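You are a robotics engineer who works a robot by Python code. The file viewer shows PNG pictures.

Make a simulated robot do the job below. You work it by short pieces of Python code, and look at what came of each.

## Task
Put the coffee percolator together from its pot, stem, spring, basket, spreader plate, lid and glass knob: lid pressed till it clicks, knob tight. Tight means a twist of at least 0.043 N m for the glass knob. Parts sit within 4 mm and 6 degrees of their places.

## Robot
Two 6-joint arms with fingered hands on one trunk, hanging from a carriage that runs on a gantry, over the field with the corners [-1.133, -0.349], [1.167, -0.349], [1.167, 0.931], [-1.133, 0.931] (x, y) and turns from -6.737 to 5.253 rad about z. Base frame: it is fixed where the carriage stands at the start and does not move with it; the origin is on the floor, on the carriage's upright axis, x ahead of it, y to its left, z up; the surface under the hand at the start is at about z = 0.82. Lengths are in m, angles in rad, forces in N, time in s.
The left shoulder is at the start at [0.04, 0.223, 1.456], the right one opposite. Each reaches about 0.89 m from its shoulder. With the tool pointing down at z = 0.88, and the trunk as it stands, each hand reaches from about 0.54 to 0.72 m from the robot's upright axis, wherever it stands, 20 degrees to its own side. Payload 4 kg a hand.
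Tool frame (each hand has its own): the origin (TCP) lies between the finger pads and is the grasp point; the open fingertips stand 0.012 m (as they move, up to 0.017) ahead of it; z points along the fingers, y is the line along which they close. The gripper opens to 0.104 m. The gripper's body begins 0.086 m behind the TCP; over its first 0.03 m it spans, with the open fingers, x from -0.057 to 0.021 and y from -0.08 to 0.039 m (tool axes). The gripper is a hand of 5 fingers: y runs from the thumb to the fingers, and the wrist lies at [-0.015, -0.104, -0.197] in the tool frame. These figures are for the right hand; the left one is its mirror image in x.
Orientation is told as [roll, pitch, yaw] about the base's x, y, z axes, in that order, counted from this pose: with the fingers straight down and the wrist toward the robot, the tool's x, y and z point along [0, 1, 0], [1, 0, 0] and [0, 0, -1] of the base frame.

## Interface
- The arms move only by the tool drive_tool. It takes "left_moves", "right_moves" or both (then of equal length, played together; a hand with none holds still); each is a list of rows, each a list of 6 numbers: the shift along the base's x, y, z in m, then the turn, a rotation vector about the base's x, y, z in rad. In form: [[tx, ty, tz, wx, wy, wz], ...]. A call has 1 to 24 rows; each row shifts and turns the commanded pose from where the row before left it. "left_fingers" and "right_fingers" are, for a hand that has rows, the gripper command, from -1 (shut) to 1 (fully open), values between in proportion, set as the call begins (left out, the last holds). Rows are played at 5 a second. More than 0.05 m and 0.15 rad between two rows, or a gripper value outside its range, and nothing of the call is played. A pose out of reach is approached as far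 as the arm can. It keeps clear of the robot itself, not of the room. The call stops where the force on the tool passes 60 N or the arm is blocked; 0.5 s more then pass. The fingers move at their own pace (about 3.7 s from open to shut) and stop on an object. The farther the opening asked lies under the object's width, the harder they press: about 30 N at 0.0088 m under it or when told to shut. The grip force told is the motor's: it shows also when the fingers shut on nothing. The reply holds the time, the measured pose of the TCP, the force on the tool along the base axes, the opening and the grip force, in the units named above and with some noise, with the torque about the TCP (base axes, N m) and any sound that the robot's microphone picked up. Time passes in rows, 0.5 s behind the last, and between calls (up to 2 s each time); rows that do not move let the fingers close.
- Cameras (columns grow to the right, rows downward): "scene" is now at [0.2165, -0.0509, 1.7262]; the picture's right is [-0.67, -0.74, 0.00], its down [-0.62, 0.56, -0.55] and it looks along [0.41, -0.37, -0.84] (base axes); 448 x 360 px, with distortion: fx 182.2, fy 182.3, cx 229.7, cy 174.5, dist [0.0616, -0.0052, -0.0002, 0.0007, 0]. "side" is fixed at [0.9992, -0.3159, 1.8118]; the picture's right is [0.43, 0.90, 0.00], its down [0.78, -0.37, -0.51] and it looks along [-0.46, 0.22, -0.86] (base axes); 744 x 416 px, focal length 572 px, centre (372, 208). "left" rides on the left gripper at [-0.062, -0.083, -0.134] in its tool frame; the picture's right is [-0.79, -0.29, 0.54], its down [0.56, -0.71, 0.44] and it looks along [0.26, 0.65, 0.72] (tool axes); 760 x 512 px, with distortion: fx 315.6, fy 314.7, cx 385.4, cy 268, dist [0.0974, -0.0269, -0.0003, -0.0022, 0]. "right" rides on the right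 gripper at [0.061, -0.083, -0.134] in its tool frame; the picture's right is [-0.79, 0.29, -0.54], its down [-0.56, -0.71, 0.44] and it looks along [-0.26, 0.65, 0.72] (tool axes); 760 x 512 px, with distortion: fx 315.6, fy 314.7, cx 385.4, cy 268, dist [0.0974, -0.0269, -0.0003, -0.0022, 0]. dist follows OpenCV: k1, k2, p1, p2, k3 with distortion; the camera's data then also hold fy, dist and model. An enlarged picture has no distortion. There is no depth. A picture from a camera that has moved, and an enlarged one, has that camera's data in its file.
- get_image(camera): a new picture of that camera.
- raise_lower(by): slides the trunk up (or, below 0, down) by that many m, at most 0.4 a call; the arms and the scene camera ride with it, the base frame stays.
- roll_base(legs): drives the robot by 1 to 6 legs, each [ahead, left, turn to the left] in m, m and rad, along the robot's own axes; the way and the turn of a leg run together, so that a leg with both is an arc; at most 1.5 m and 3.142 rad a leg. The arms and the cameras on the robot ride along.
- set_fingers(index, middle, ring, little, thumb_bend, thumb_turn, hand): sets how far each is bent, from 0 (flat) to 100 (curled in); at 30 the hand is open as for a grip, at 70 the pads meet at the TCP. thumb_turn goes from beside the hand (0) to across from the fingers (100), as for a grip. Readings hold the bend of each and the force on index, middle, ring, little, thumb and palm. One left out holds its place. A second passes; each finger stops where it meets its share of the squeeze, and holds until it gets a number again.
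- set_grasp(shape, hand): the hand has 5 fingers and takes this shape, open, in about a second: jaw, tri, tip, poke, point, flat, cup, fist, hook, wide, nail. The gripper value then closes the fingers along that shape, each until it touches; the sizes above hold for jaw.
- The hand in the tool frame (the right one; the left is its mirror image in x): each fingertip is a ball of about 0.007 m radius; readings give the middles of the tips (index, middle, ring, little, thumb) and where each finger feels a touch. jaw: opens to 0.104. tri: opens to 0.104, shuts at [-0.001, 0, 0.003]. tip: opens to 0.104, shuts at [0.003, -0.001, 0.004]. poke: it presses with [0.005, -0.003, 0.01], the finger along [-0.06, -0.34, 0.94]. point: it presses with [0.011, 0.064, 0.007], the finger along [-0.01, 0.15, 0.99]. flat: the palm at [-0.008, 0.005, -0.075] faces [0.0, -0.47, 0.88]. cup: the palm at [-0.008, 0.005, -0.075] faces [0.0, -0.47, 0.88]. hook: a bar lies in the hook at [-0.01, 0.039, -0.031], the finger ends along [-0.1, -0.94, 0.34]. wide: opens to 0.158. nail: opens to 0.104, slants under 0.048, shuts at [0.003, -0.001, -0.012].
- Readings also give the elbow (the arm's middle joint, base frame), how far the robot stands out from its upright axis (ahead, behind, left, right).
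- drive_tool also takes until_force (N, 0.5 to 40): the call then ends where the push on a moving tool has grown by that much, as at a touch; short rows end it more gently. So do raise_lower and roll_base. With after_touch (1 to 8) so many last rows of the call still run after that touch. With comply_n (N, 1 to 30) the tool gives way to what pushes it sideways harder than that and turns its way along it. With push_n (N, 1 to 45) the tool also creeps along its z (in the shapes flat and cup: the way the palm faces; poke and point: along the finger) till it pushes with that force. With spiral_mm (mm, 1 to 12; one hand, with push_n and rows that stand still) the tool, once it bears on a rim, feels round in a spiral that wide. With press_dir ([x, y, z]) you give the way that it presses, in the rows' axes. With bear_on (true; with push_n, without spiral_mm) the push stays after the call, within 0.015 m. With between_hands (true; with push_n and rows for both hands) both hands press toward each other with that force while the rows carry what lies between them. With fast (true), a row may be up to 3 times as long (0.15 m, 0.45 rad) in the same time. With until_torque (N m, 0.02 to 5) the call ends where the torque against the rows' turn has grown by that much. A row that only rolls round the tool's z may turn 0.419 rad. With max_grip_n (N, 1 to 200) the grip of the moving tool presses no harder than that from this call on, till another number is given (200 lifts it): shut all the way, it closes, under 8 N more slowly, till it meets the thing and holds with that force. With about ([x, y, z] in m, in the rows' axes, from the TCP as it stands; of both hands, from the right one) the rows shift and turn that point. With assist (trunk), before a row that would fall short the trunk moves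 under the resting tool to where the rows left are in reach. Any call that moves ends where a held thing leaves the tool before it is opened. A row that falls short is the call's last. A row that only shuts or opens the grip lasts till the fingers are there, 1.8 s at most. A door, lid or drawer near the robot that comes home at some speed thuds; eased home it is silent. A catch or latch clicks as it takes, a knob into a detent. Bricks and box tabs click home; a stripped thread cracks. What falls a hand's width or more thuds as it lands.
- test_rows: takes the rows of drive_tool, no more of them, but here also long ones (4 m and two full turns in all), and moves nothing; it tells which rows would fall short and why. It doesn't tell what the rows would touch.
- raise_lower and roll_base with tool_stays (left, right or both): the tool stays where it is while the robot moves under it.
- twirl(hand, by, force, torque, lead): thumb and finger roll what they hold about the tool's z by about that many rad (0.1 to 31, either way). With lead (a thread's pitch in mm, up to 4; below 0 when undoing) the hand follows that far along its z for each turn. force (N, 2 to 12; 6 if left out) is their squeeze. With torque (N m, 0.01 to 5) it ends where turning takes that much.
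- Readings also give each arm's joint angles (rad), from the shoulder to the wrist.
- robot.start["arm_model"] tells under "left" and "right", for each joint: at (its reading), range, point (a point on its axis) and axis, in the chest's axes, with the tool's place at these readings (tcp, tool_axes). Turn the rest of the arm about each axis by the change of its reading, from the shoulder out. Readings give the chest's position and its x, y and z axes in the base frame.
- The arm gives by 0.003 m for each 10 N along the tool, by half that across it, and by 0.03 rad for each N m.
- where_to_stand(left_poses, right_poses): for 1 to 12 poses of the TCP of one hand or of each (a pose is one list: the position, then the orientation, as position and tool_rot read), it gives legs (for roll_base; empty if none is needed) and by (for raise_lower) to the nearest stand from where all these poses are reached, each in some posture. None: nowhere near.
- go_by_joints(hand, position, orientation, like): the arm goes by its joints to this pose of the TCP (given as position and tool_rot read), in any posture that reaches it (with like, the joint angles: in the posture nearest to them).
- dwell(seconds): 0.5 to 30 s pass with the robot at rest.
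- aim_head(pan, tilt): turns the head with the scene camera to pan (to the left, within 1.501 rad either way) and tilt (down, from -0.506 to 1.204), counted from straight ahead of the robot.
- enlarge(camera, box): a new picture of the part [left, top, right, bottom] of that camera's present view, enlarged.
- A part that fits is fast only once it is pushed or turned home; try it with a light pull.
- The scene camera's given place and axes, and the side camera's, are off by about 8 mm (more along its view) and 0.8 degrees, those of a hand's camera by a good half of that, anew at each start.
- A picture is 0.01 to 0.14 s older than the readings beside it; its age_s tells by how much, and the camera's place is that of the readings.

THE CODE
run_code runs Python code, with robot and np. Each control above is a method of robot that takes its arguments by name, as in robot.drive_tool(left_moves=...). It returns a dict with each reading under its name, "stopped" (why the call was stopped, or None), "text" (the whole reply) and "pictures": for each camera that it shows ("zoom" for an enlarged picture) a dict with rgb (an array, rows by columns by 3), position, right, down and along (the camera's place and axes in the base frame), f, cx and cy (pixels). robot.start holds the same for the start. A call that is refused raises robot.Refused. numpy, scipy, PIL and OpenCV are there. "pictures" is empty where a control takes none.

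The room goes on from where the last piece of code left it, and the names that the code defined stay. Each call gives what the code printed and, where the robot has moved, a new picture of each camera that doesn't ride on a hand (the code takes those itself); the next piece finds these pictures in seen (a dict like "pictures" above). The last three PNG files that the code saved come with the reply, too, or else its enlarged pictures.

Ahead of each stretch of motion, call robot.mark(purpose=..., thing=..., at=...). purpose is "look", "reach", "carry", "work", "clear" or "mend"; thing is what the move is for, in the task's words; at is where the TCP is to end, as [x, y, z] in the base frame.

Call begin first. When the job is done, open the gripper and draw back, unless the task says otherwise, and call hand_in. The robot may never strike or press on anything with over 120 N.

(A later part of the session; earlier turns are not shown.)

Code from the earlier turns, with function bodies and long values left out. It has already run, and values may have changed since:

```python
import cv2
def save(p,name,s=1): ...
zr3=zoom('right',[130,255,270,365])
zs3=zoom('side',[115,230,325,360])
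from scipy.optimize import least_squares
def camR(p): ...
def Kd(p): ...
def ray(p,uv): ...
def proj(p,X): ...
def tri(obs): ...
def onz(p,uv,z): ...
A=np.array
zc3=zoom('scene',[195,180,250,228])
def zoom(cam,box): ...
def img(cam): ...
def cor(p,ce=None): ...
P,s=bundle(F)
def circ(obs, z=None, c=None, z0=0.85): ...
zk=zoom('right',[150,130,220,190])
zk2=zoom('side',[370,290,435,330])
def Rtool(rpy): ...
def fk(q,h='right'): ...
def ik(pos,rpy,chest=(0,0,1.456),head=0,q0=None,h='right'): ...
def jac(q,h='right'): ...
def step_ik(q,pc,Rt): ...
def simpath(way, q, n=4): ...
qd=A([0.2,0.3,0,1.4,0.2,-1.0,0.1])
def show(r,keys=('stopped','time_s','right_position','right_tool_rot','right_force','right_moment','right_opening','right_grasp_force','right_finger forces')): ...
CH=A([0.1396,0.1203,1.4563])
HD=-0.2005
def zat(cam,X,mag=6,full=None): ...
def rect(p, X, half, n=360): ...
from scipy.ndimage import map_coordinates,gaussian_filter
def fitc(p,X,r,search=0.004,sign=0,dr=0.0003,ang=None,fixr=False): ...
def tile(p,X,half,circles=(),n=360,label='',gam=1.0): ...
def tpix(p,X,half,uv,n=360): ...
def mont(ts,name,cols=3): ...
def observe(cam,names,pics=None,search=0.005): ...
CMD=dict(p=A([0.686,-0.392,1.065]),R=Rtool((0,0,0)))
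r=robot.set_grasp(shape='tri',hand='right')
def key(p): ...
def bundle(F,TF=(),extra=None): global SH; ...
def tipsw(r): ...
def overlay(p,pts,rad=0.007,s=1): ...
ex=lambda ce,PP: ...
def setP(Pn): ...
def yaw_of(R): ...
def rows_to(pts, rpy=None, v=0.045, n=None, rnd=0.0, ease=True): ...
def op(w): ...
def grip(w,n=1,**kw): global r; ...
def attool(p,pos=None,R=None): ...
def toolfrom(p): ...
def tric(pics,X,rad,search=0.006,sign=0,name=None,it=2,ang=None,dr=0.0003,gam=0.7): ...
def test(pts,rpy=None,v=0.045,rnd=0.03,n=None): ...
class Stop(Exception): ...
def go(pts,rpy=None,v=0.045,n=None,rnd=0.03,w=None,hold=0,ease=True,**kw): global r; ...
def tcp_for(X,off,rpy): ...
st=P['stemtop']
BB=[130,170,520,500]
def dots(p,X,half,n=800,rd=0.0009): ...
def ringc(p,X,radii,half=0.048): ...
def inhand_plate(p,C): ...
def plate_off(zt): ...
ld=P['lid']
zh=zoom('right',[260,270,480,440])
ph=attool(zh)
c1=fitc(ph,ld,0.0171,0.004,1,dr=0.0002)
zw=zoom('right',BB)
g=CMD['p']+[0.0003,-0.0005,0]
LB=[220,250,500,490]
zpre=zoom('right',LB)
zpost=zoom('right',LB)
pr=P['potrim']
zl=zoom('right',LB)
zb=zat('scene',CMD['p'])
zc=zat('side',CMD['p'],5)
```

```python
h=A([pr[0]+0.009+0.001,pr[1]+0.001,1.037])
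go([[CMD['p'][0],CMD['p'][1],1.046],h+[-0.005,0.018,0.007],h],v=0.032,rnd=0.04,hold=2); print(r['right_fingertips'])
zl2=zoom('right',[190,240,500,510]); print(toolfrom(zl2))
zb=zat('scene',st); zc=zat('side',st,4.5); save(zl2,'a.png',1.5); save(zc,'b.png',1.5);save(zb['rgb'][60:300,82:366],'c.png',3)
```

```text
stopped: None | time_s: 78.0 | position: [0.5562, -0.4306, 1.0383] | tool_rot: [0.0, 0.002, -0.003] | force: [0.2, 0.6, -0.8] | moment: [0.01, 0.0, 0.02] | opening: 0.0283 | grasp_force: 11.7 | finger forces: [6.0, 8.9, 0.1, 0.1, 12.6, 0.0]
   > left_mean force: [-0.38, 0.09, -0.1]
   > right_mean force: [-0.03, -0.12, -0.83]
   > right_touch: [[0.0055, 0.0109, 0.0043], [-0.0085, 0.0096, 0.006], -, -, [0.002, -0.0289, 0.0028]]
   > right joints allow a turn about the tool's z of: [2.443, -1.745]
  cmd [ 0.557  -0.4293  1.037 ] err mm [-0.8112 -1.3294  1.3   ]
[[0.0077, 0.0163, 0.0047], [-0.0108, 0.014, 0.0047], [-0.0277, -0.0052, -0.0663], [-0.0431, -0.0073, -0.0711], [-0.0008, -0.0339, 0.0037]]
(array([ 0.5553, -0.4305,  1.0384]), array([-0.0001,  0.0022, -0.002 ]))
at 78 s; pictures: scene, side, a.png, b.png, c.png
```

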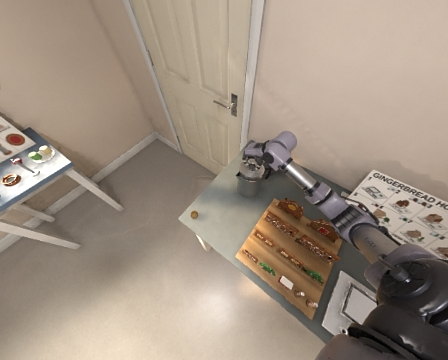

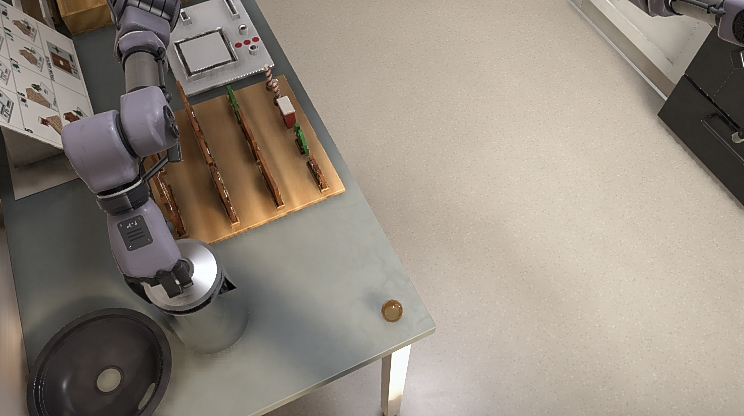

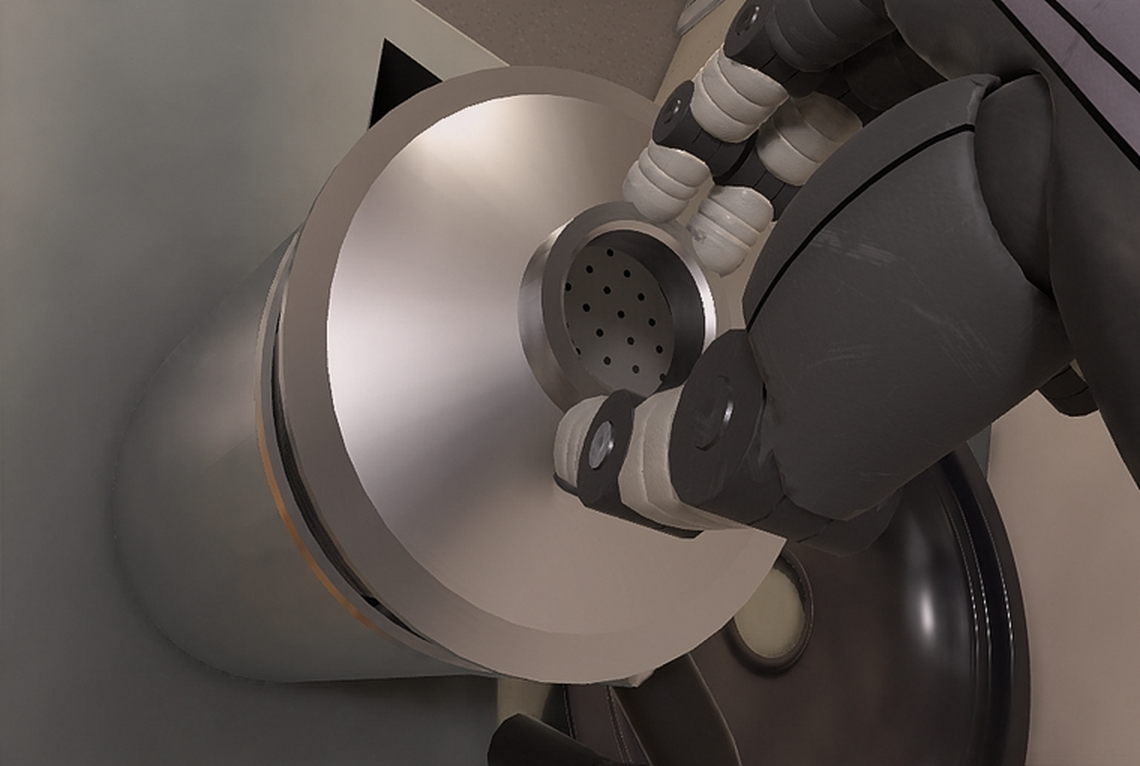

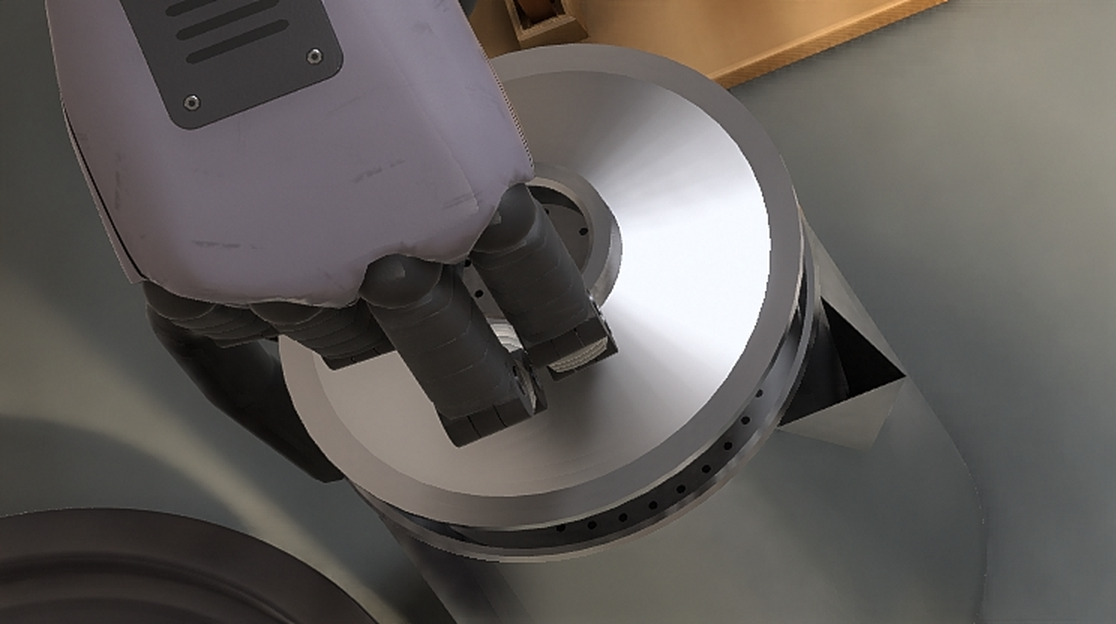

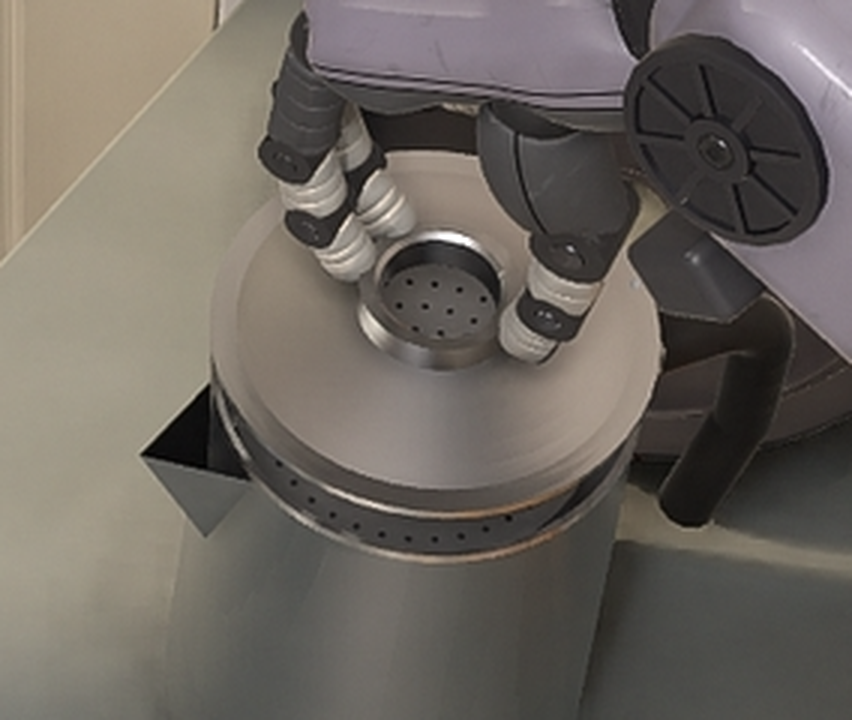

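```python
def anchor(p,uv,X):
    q=dict(p); q['position']=p['position']+(X-onz(cor(p),uv,X[2])); print('anchor',p['cam'],(q['position']-p['position'])*1000); return q
def fit3d(pics,c0,radii,search=0.003,thr=4,it=3,tilt=(0,0)):
    x=np.r_[c0,tilt]; th=np.linspace(0,2*np.pi,120,endpoint=False)
    def pt(x,r,t): 
        return x[:3]+np.c_[r*np.cos(t),r*np.sin(t),-r*(np.cos(t)*x[3]+np.sin(t)*x[4])]
    for k in range(it):
        O=[];D=[];RR=[];E=[]; s=np.linspace(-1,1,41)*(search if k==0 else 0.0011)
        for ip,p in enumerate(pics):
            q=cor(p); g=gaussian_filter(p['rgb'].astype(float).mean(2),0.8)
            for rad in radii:
                for t in th:
                    W=pt(x,rad+s,t); uv=proj(q,W)
                    if uv.min()<2 or uv[:,0].max()>g.shape[1]-3 or uv[:,1].max()>g.shape[0]-3: continue
                    v=map_coordinates(g,[uv[:,1]-.5,uv[:,0]-.5],order=1); d=np.abs(gaussian_filter(np.gradient(v),2)); j=d.argmax()
                    if 2<j<38 and abs(v[min(40,j+8)]-v[max(0,j-8)])>thr:
                        O.append(q['position']); D.append(W[j]-q['position']); RR.append(rad); E.append((ip,uv[j]))
        O,D,RR=A(O),A(D),A(RR)
        def res(x):
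            n=A([x[3],x[4],1.]); tt=((x[:3]-O)@n)/(D@n); return np.linalg.norm(O+D*tt[:,None]-x[:3],axis=1)-RR
        sol=least_squares(res,x,loss='cauchy',f_scale=0.0003,x_scale=[1e-3]*3+[.02]*2); x=sol.x
    print('fit3d',x,len(RR),'mad',np.median(np.abs(sol.fun)).round(5))
    ims=[]
    for p in pics:
        im=p['rgb'].copy()
        for rad in radii:
            for uv in proj(cor(p),pt(x,rad,th[::2])): cv2.circle(im,(int(uv[0]),int(uv[1])),0,(0,255,0),1)
        ims.append(im)
    return x,ims
pa=anchor(attool(zl2),A([385,38])/1.5,P['spout']); pb=anchor(zb,(82+141/3,60+455/3),P['spout']); anchor(zc,A([906,376])/1.5,P['spout'])
c0=A([0.546,-0.432,1.016])
x,ims=fit3d([pa,pb,zc],c0,[0.0519,0.0588]); fit3d([pb,zc],x[:3],[0.0519,0.0588],0.002); fit3d([pa,zc],x[:3],[0.0519],0.002)
print('on table:'); fit3d([zr3,zc3,zs3],P['lidrim'],[0.0519,0.0588]); print(P['potrim'])
save(ims[0],'a.png',1.5); save(ims[1],'b.png',2.5); save(ims[2],'c.png',1.5)
```

```text
anchor right [-1.6031 -0.3024  0.    ]
anchor scene [ 0.314  -0.2379  0.    ]
anchor side [-0.0541 -0.0935  0.    ]
fit3d [ 0.5478 -0.4292  1.0152  0.0287 -0.0217] 448 mad 0.00013
fit3d [ 0.5478 -0.4292  1.0152  0.0268 -0.0219] 296 mad 9e-05
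fit3d [ 0.5479 -0.4293  1.0154  0.0305 -0.0193] 163 mad 9e-05
on table:
fit3d [ 0.5033 -0.27    0.8274 -0.0007  0.001 ] 661 mad 0.00016
[ 0.547  -0.4303  0.9914]
at 78 s; pictures: a.png, b.png, c.png
```

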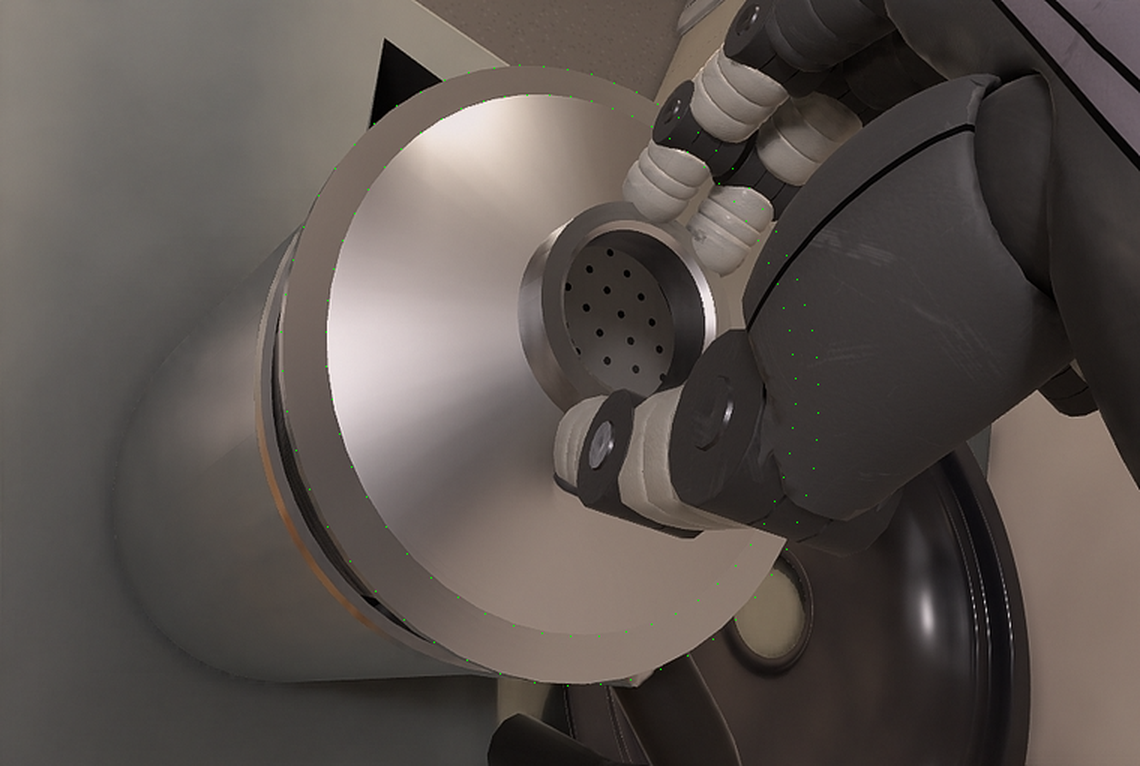

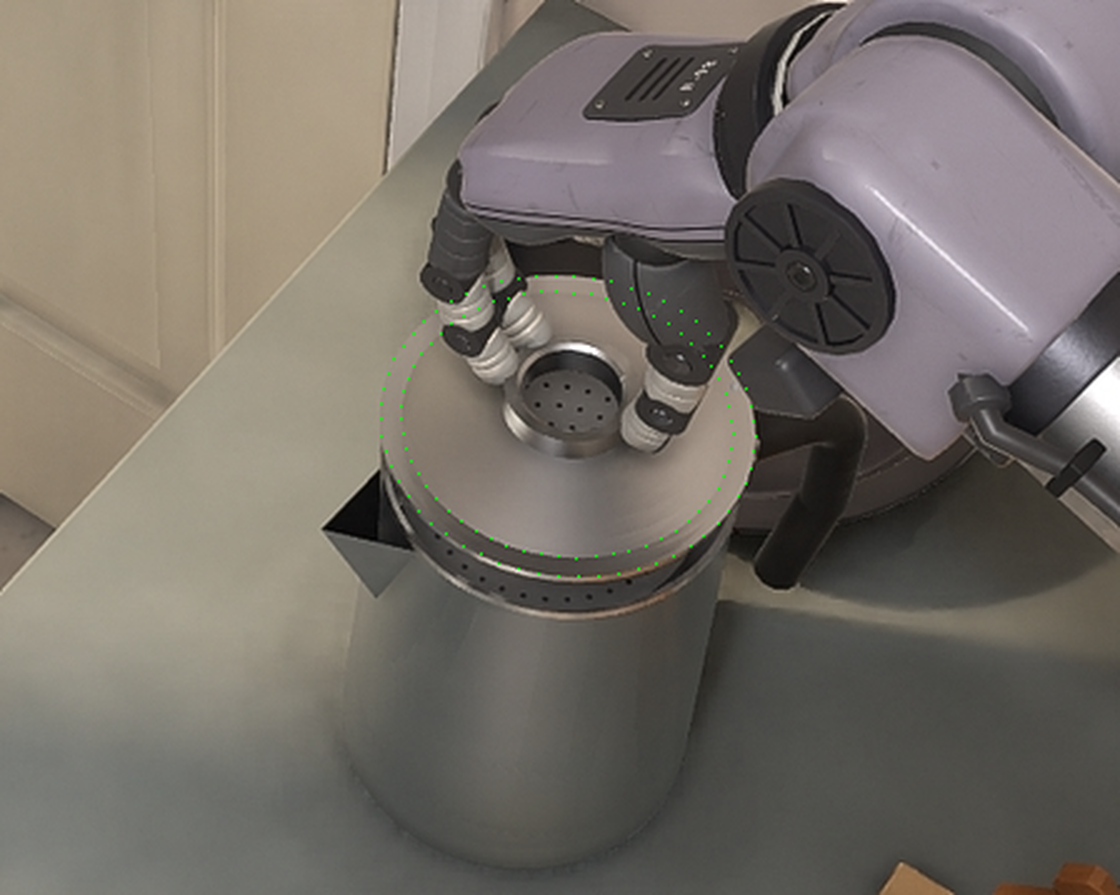

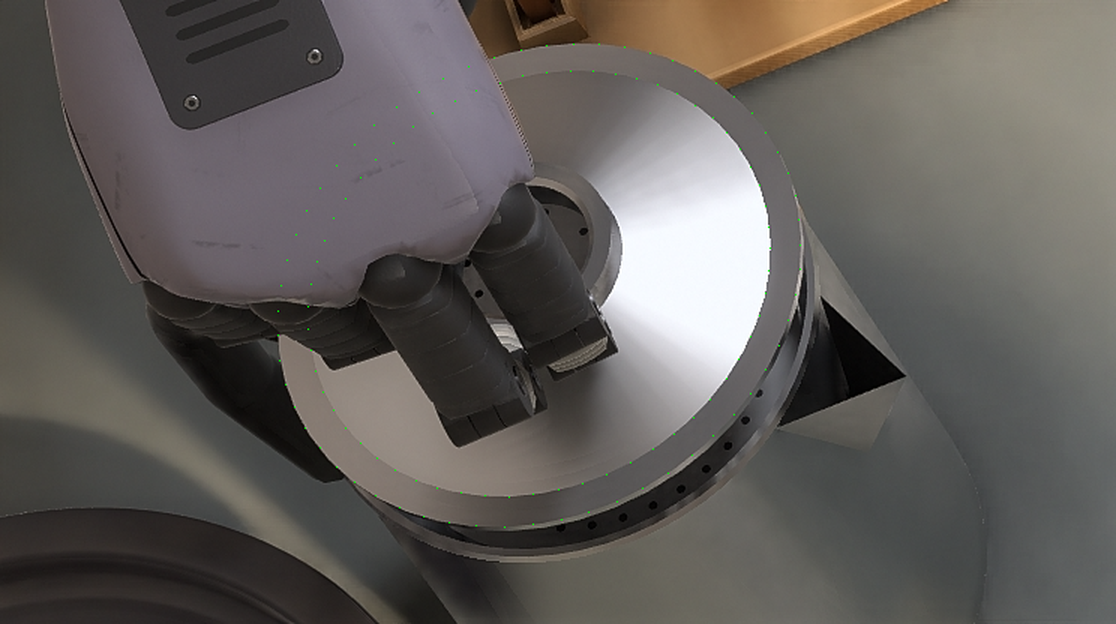

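```python
def lidpose(z):
    zb=zat('scene',st); zc=zat('side',st,4.5)
    e=fitc(zb,P['potrim'],0.0583,0.002,0,fixr=True,ang=np.arange(70,170,2))
    pb=anchor(zb,(82+141/3,60+455/3),P['spout'])
    x,ims=fit3d([pb,zc],A([pr[0],pr[1],z]),[0.0519,0.0588],0.0025); return x,ims
go([CMD['p']+[-0.0014,-0.001,-0.008]],(-0.0215,-0.028,0),v=0.02)
x,ims=lidpose(1.005); print((x[:2]-pr[:2])*1000)
save(ims[0],'a.png',2.5)
if np.linalg.norm(x[:2]-pr[:2])>0.001 or np.linalg.norm(x[3:])>0.02: raise Stop('off')
go([CMD['p']+[0,0,-0.014]],v=0.002,ease=False,until_force=4.0)
x,ims=lidpose(CMD['p'][2]-0.0225); save(ims[0],'a.png',2.5); save(ims[1],'b.png',1.5)
save(zoom('right',[190,240,500,510]),'c.png',1.5)
```

```text
stopped: None | time_s: 78.7 | position: [0.5542, -0.4306, 1.0308] | tool_rot: [-0.025, -0.028, -0.003] | force: [0.5, -0.1, -0.1] | moment: [0.02, 0.02, 0.02] | opening: 0.0279 | grasp_force: 11.7 | finger forces: [6.4, 7.9, 0.0, 0.0, 12.1, 0.0]
   > right_touch: [[0.0059, 0.0123, 0.0038], [-0.0077, 0.0117, 0.0064], -, -, [0.0013, -0.0288, 0.0031]]
   > right joints allow a turn about the tool's z of: [2.618, -1.92]
  cmd [ 0.5556 -0.4303  1.029 ] err mm [-1.4112 -0.3294  1.8   ]
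anchor scene [0.1168 0.0965 0.    ]
fit3d [ 0.5468 -0.4301  1.0076  0.001  -0.0141] 282 mad 0.00011
[-0.192   0.1907]
stopped: stopped in row 8 (right hand): the force on the tool changed by as much as was asked; the commanded pose now lies on the row's line, as far along as the tool got | time_s: 81.0 | position: [0.5552, -0.4306, 1.0181] | tool_rot: [-0.024, -0.028, -0.004] | force: [-0.9, 1.0, 1.5] | moment: [-0.01, -0.05, 0.01] | opening: 0.028 | grasp_force: 11.7 | finger forces: [5.9, 9.2, 0.1, 0.0, 12.5, 0.1]
   > right_touch: [[0.0061, 0.0123, 0.0043], [-0.0086, 0.0116, 0.0082], -, -, [0.0009, -0.0298, 0.0035]]
   > right joints allow a turn about the tool's z of: [3.316, -1.745]
   > stopped in row 8 (right hand): the force on the tool changed by as much as was asked; the commanded pose now lies on the row's line, as far along as the tool got
  cmd [ 0.5556 -0.4303  1.0181] err mm [-0.4112 -0.3294  0.    ]
anchor scene [ 0.2571 -0.19    0.    ]
fit3d [ 0.548  -0.4305  0.9961  0.0015  0.0003] 319 mad 0.0001
at 81 s; pictures: scene, side, a.png, b.png, c.png
```

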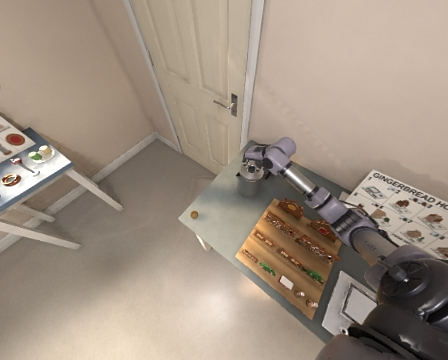

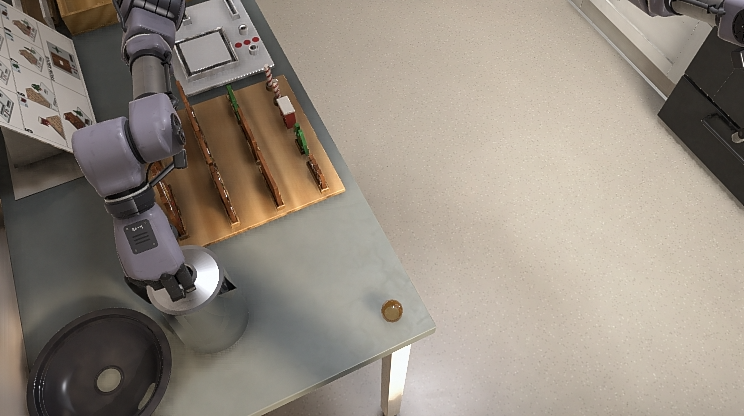

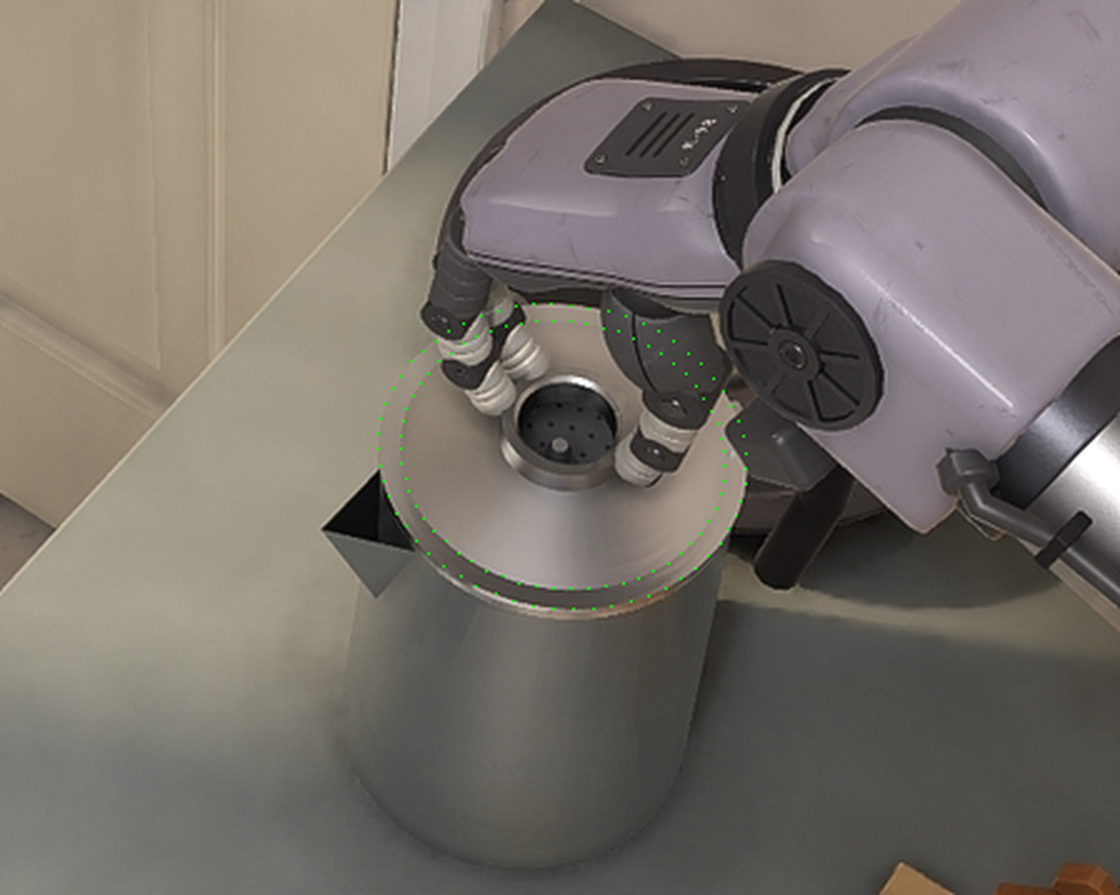

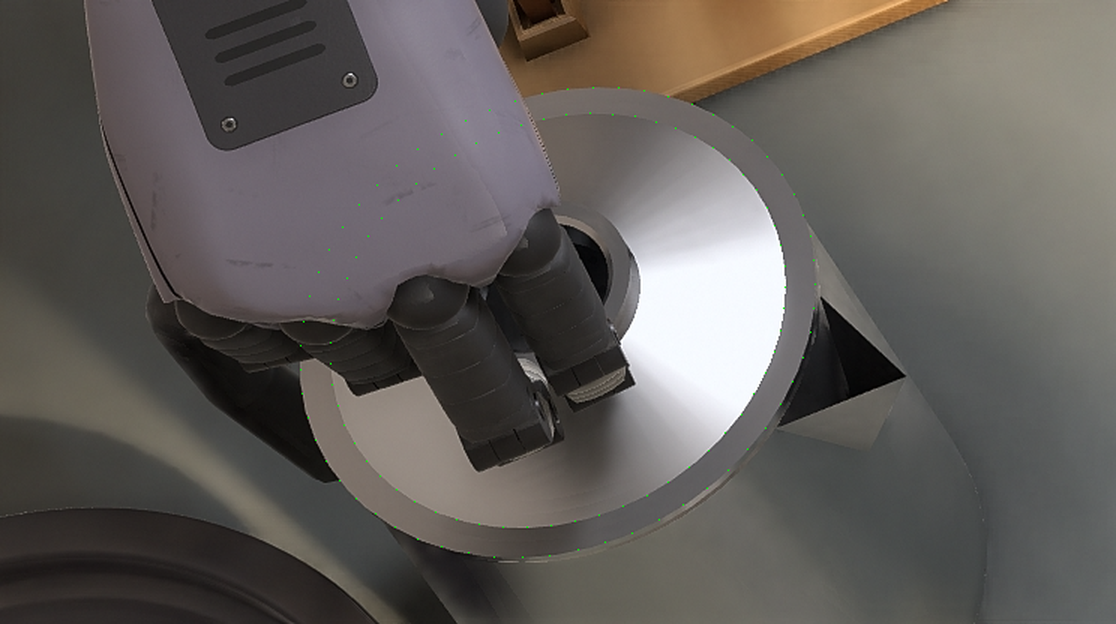

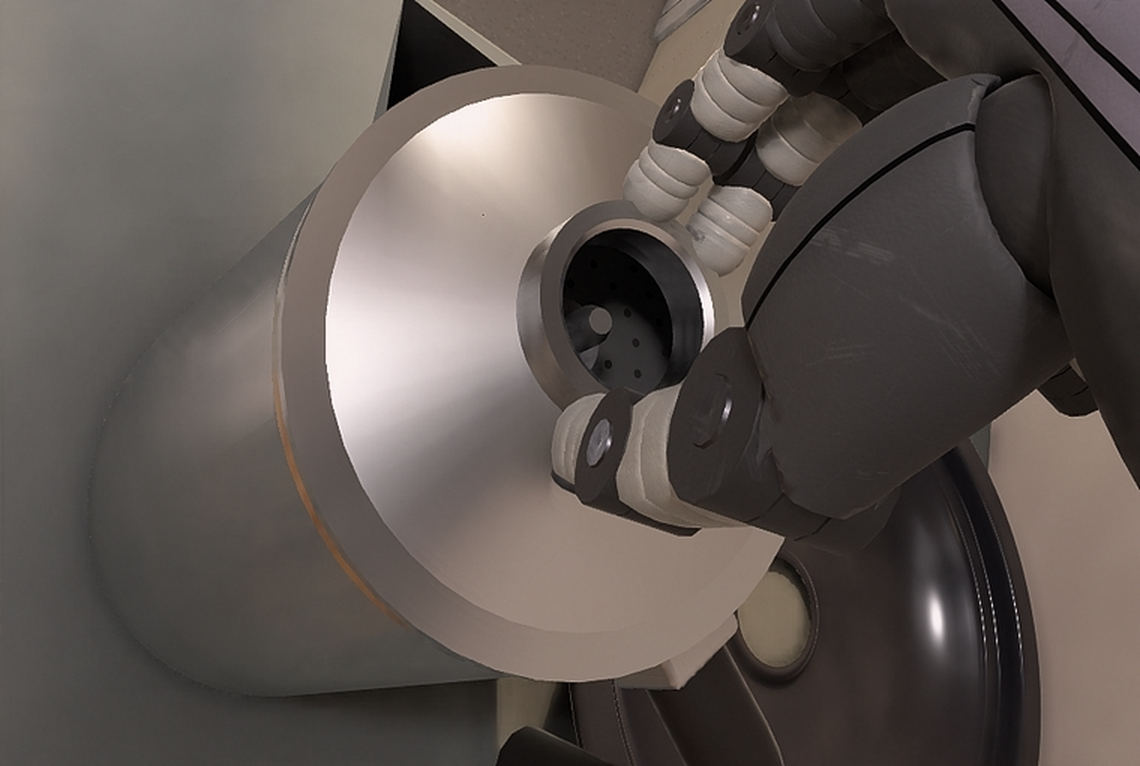

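```python
robot.mark(purpose='work',thing='lid',at=[0.555,-0.4303,1.014])
go([CMD['p']+[-0.0015,0,-0.011]],v=0.0012,ease=False,until_force=22.0,hold=2); print(r['right_fingertips'])
x,ims=lidpose(0.9945); save(ims[0],'a.png',2.5)
save(zoom('right',[190,240,500,510]),'c.png',1.5)
```

```text
stopped: None | time_s: 83.5 | position: [0.5566, -0.4311, 1.0172] | tool_rot: [-0.029, -0.033, -0.002] | force: [-2.0, 1.9, 15.1] | moment: [-0.02, 0.05, 0.01] | opening: 0.0291 | grasp_force: 11.2 | finger forces: [5.6, 15.9, 0.0, 0.0, 14.7, 0.0]
   > left_mean force: [-0.17, -0.28, 0.52]
   > right_mean force: [-1.91, 1.86, 15.34]
   > right_touch: [[0.0056, 0.0112, 0.0034], [-0.0061, 0.0106, 0.0093], -, -, [0.0011, -0.0297, 0.0035]]
   > right joints allow a turn about the tool's z of: [3.142, -1.745]
   > heard: snap
  cmd [ 0.5541 -0.4303  1.0071] err mm [ 2.4888 -0.8294 10.1   ]
[[0.0074, 0.0153, 0.0029], [-0.0107, 0.0153, 0.0044], [-0.0277, -0.0052, -0.0663], [-0.0431, -0.0073, -0.0711], [-0.0001, -0.0355, 0.0033]]
anchor scene [-0.4892  1.0164  0.    ]
fit3d [ 0.5473 -0.4306  0.9935  0.0009  0.0072] 311 mad 0.00017
at 84 s; pictures: scene, side, a.png, c.png
```

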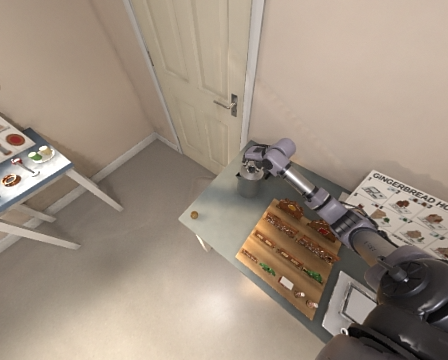

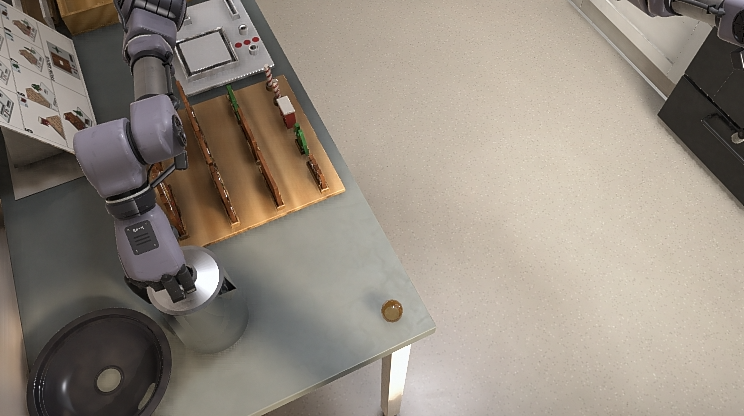

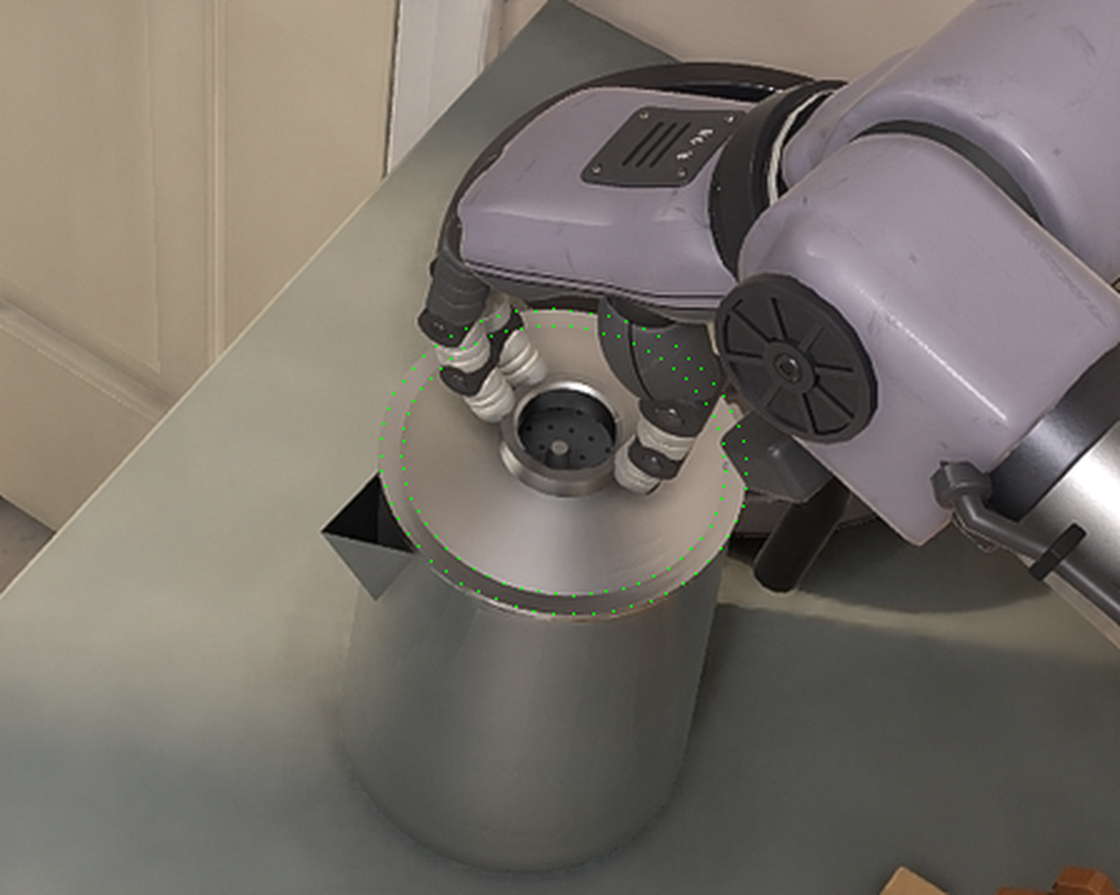

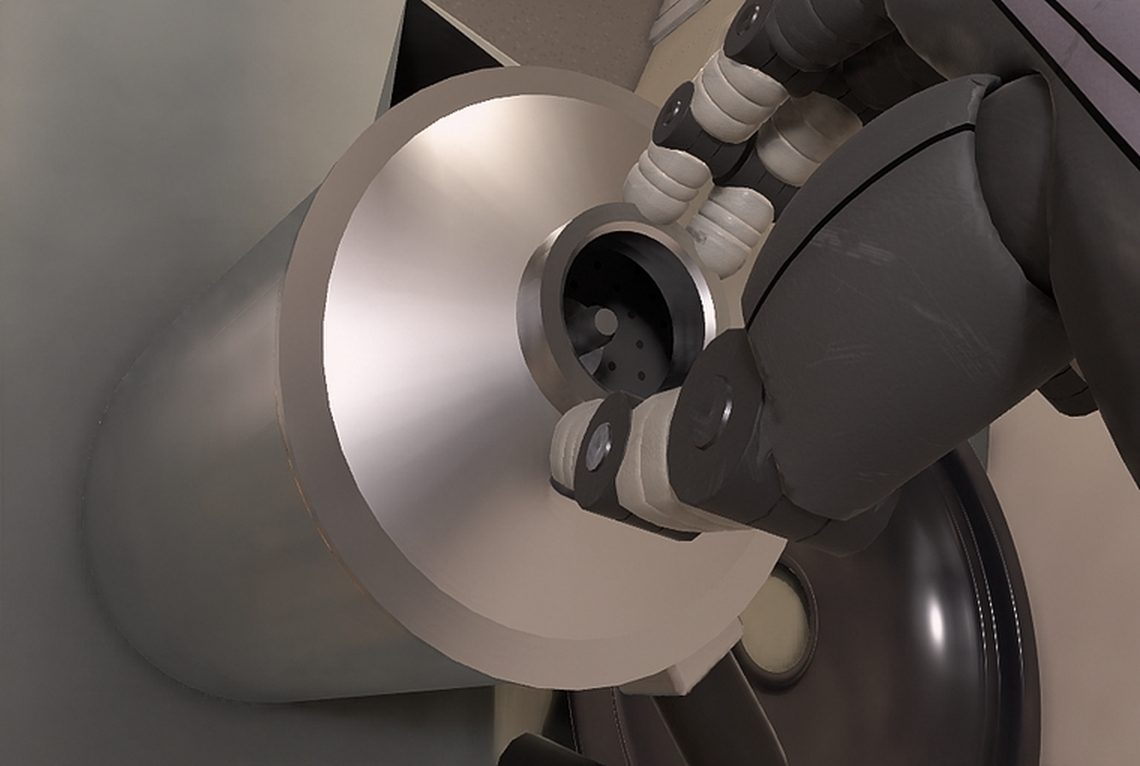

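```python
go([[0.5562,-0.4308,1.018]],v=0.003,ease=False,hold=3)
x,ims=lidpose(0.9935)
save(zoom('right',[190,240,500,510]),'c.png',1.5)
```

```text
stopped: None | time_s: 85.0 | position: [0.5553, -0.4308, 1.019] | tool_rot: [-0.025, -0.026, -0.003] | force: [-0.8, -0.3, -3.8] | moment: [-0.01, -0.02, -0.01] | opening: 0.0279 | grasp_force: 11.6 | finger forces: [6.2, 6.8, 0.1, 0.1, 11.8, 0.0]
   > left_mean force: [-0.15, 0.16, 0.19]
   > right_mean force: [-0.77, -0.16, -3.16]
   > right_touch: [[0.0062, 0.0122, 0.0037], [-0.0073, 0.0106, 0.007], -, -, [0.0013, -0.0289, 0.0036]]
   > right joints allow a turn about the tool's z of: [3.316, -1.745]
  cmd [ 0.5562 -0.4308  1.018 ] err mm [-0.9  0.   1. ]
anchor scene [ 0.6637 -0.5999  0.    ]
fit3d [ 0.5482 -0.4305  0.9953 -0.0014  0.002 ] 318 mad 0.00011
at 85 s; pictures: scene, side, c.png
```

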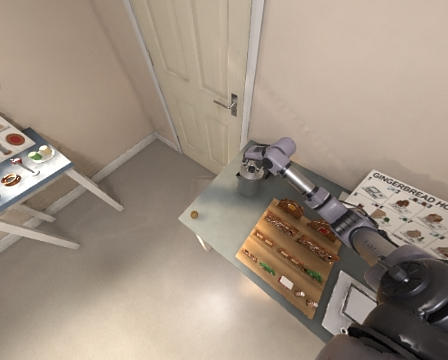

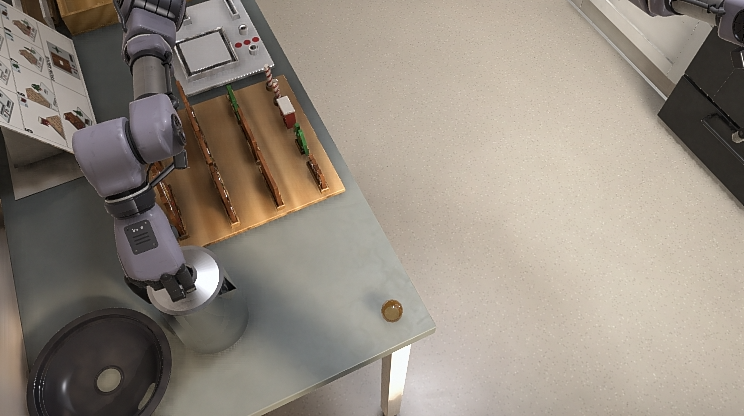

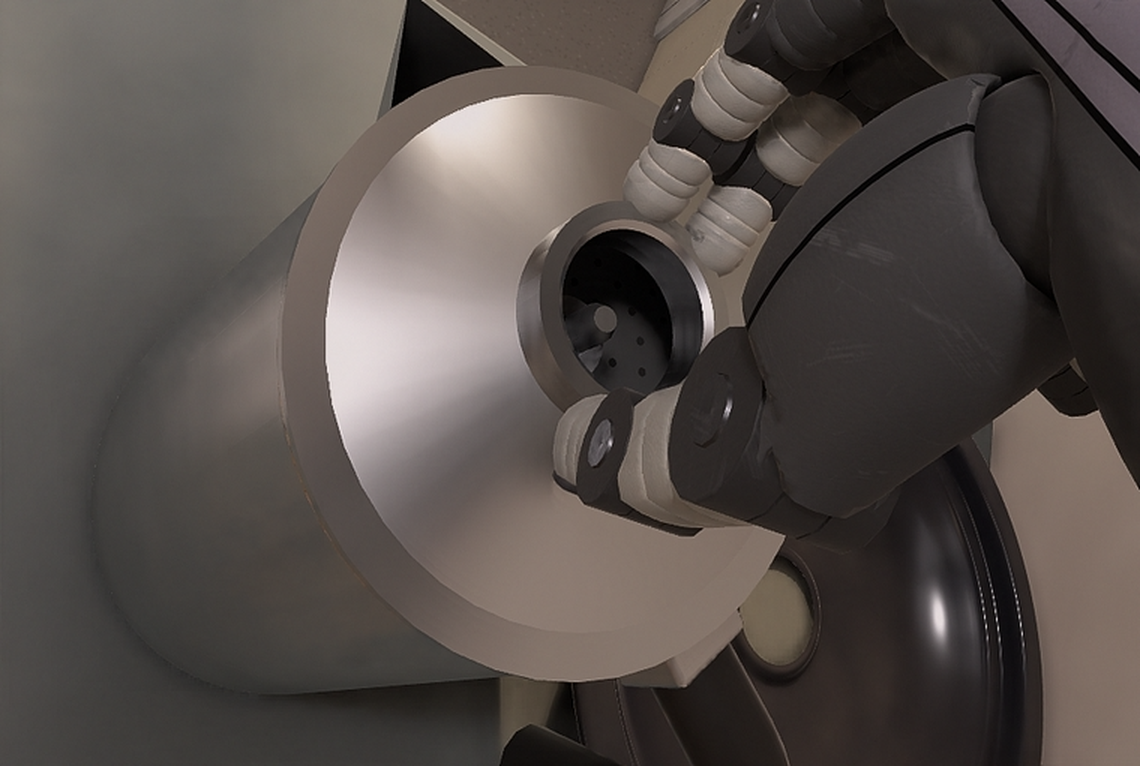

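```python
go([[0.5558,-0.4306,1.0155]],v=0.003,ease=False)
robot.mark(purpose='clear',thing='lid',at=[0.553,-0.43,1.04])
grip(0.060)
zk['cam']='right'; zk2['cam']='side'
print('lower',circ([(zk,[(471,531),(493,597),(563,657),(652,689),(744,689),(808,656)],1.5),(zk2,[(401,509),(485,487),(543,427),(316,489),(253,436),(227,360)],1.5)],z0=.825))
print('upper',circ([(zk,[(511,391),(848,524),(486,447),(835,588)],1.5),(zk2,[(391,145),(477,163),(541,222),(566,302),(305,167),(247,229),(229,309)],1.5)],z0=.835))
print('plug',circ([(zk,[(525,612),(578,654),(648,680),(718,679),(768,652)],1.5),(zk2,[(400,482),(466,466),(334,468)],1.5)],z0=.82))
q=A(r['right_joint angles'])
for yaws in (np.arange(0,1.8,0.3),np.arange(0,-3.3,-0.3)):
    qq=q.copy()
    for yw in yaws:
        qq,e,pts=ik((0.5475,-0.4305,1.025),(0,0,yw),CH,HD,qq); print(round(yw,1),qq.round(2),round(e,4),np.linalg.svd(jac(qq)[0])[1][-1].round(3),'elbow',pts[3].round(2),'wrist',pts[5].round(2))
x,ims=lidpose(0.9935)
```

```text
stopped: None | time_s: 85.5 | position: [0.5555, -0.4308, 1.0188] | tool_rot: [-0.024, -0.026, -0.005] | force: [-1.1, 0.7, 0.3] | moment: [-0.04, -0.04, -0.04] | opening: 0.0279 | grasp_force: 12.1 | finger forces: [5.6, 9.3, 0.0, 0.0, 12.4, 0.1]
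   > right_touch: [[0.0058, 0.0111, 0.0038], [-0.007, 0.0112, 0.0095], -, -, [0.0008, -0.0291, 0.0026]]
   > right joints allow a turn about the tool's z of: [3.316, -1.745]
  cmd [ 0.5558 -0.4306  1.0155] err mm [-0.3 -0.2  3.3]
stopped: None | time_s: 87.2 | position: [0.5558, -0.4306, 1.0172] | tool_rot: [-0.023, -0.026, -0.004] | force: [0.9, -0.4, -0.4] | moment: [-0.03, -0.02, -0.03] | opening: 0.0631 | grasp_force: 0.0 | finger forces: [0.1, 0.0, 0.1, 0.1, 0.1, 0.0]
   > left_mean force: [-0.19, 0.15, 0.03]
   > right_mean force: [-0.29, 0.06, 0.55]
   > right joints allow a turn about the tool's z of: [3.316, -1.745]
  tips [[0.0083, 0.0369, 0.0038], [-0.0095, 0.0381, 0.0049], [-0.0001, -0.0414, 0.0028]]
lower (array([ 0.6796, -0.133 ,  0.824 ,  0.0195]), np.float64(0.0002))
upper (array([ 0.6797, -0.1331,  0.838 ,  0.0197]), np.float64(0.00077))
plug (array([ 0.6794, -0.1327,  0.8207,  0.0154]), np.float64(0.00016))
0.0 [ 0.1   0.67  0.    1.69  0.76 -1.12 -0.13] 0.0 0.11 elbow [ 0.15 -0.33  1.19] wrist [ 0.44 -0.45  1.22]
0.3 [ 0.16  0.72  0.    1.6   1.02 -1.19 -0.51] 0.0 0.103 elbow [ 0.16 -0.34  1.21] wrist [ 0.45 -0.48  1.22]
0.6 [ 0.28  0.71  0.    1.47  1.19 -1.34 -0.88] 0.0 0.094 elbow [ 0.19 -0.35  1.21] wrist [ 0.47 -0.5   1.22]
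0.9 [ 0.42  0.67  0.    1.29  1.23 -1.55 -1.22] 0.0 0.083 elbow [ 0.23 -0.34  1.22] wrist [ 0.49 -0.52  1.22]
1.2 [ 0.58  0.6   0.    1.09  1.16 -1.76 -1.55] 0.0 0.067 elbow [ 0.27 -0.33  1.24] wrist [ 0.52 -0.53  1.22]
1.5 [ 0.74  0.53  0.    0.85  0.99 -1.92 -1.9 ] 0.0 0.046 elbow [ 0.32 -0.32  1.26] wrist [ 0.56 -0.54  1.22]
0.0 [ 0.1   0.67  0.    1.69  0.76 -1.12 -0.13] 0.0 0.11 elbow [ 0.15 -0.33  1.19] wrist [ 0.44 -0.45  1.22]
-0.3 [ 0.08  0.58  0.    1.74  0.47 -1.15  0.21] 0.0 0.116 elbow [ 0.15 -0.3   1.17] wrist [ 0.44 -0.41  1.22]
-0.6 [ 0.1   0.48  0.    1.73  0.19 -1.24  0.49] 0.0 0.122 elbow [ 0.16 -0.27  1.16] wrist [ 0.45 -0.38  1.22]
-0.9 [ 0.15  0.37  0.    1.69 -0.05 -1.35  0.74] 0.0 0.129 elbow [ 0.19 -0.24  1.14] wrist [ 0.47 -0.36  1.22]
-1.2 [ 0.22  0.29  0.    1.61 -0.25 -1.46  0.97] 0.0 0.134 elbow [ 0.21 -0.22  1.14] wrist [ 0.5  -0.34  1.22]
-1.5 [ 0.3   0.22  0.    1.5  -0.4  -1.59  1.2 ] 0.0 0.137 elbow [ 0.25 -0.21  1.14] wrist [ 0.53 -0.33  1.22]
-1.8 [ 0.39  0.19  0.    1.36 -0.48 -1.72  1.45] 0.0 0.132 elbow [ 0.28 -0.2   1.16] wrist [ 0.56 -0.33  1.22]
-2.1 [ 0.5   0.17  0.    1.21 -0.49 -1.84  1.7 ] 0.0 0.119 elbow [ 0.31 -0.2   1.17] wrist [ 0.59 -0.33  1.22]
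-2.4 [ 0.6   0.17  0.    1.04 -0.45 -1.95  1.97] 0.0 0.101 elbow [ 0.34 -0.21  1.19] wrist [ 0.61 -0.35  1.22]
-2.7 [ 0.73  0.19  0.    0.82 -0.34 -2.01  2.27] 0.004 0.076 elbow [ 0.36 -0.22  1.22] wrist [ 0.64 -0.37  1.22]
-3.0 [ 0.89  0.21  0.    0.55 -0.21 -2.01  2.56] 0.0063 0.043 elbow [ 0.39 -0.23  1.27] wrist [ 0.65 -0.4   1.22]
anchor scene [ 0.2046 -0.1778  0.    ]
fit3d [ 0.548  -0.4306  0.9948 -0.0018  0.0044] 312 mad 0.0001
at 87 s; pictures: scene, side, 319_zoom.png, 321_zoom.png
```

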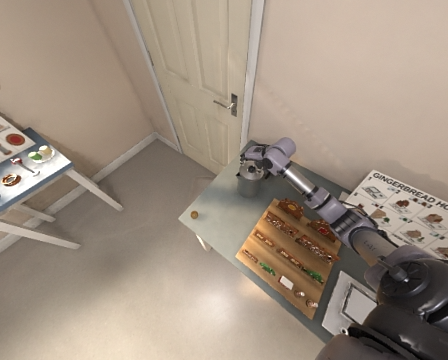

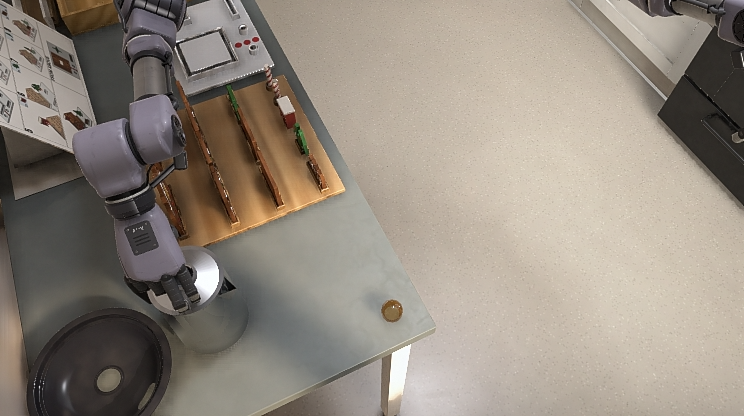

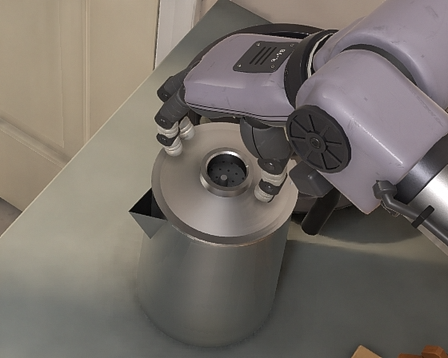

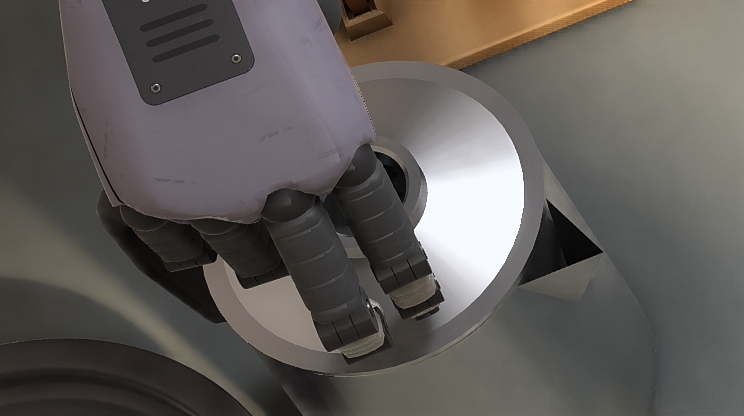

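```python
kn=A([0.6796,-0.133,0.838]); yk=0.45
robot.mark(purpose='reach',thing='glass knob',at=[kn[0],kn[1],0.84])
g=tcp_for([kn[0],kn[1]+0.0015,0.872],[-0.001,-0.0005,0],(0,0,yk))
go([CMD['p']+[0,0,0.03],[0.62,-0.30,1.03],[g[0],g[1],0.92],g],(0,0,yk),v=0.042,rnd=0.03,w=0.054,hold=1)
zh=zoom('right',[270,300,420,410]); ph=attool(zh); print(toolfrom(zh))
zb=zat('scene',st); zc=zat('side',st,4.5)
mont([tile(ph,kn,0.03,[(kn,0.0197)]),tile(ph,kn-[0,0,0.014],0.03,[(kn,0.0197)]),tile(zb,P['spout'],0.018),tile(zc,P['spout'],0.018)],'a.png',2)
save(zc,'b.png',1.5);save(zb['rgb'][60:300,82:366],'c.png',3)
```

```text
stopped: None | time_s: 90.1 | position: [0.6795, -0.1311, 0.8733] | tool_rot: [-0.005, 0.0, 0.448] | force: [0.5, 0.1, -0.5] | moment: [0.0, 0.03, 0.02] | opening: 0.0537 | grasp_force: 0.0 | finger forces: [0.0, 0.0, 0.0, 0.1, 0.0, 0.0]
   > right joints allow a turn about the tool's z of: [0.175, -0.698]
  cmd [ 0.6796 -0.1304  0.872 ] err mm [-0.1153 -0.7179  1.3   ]
(array([ 0.6781, -0.1318,  0.8725]), array([-0.0058,  0.001 ,  0.4492]))
at 90 s; pictures: scene, side, a.png, b.png, c.png
```

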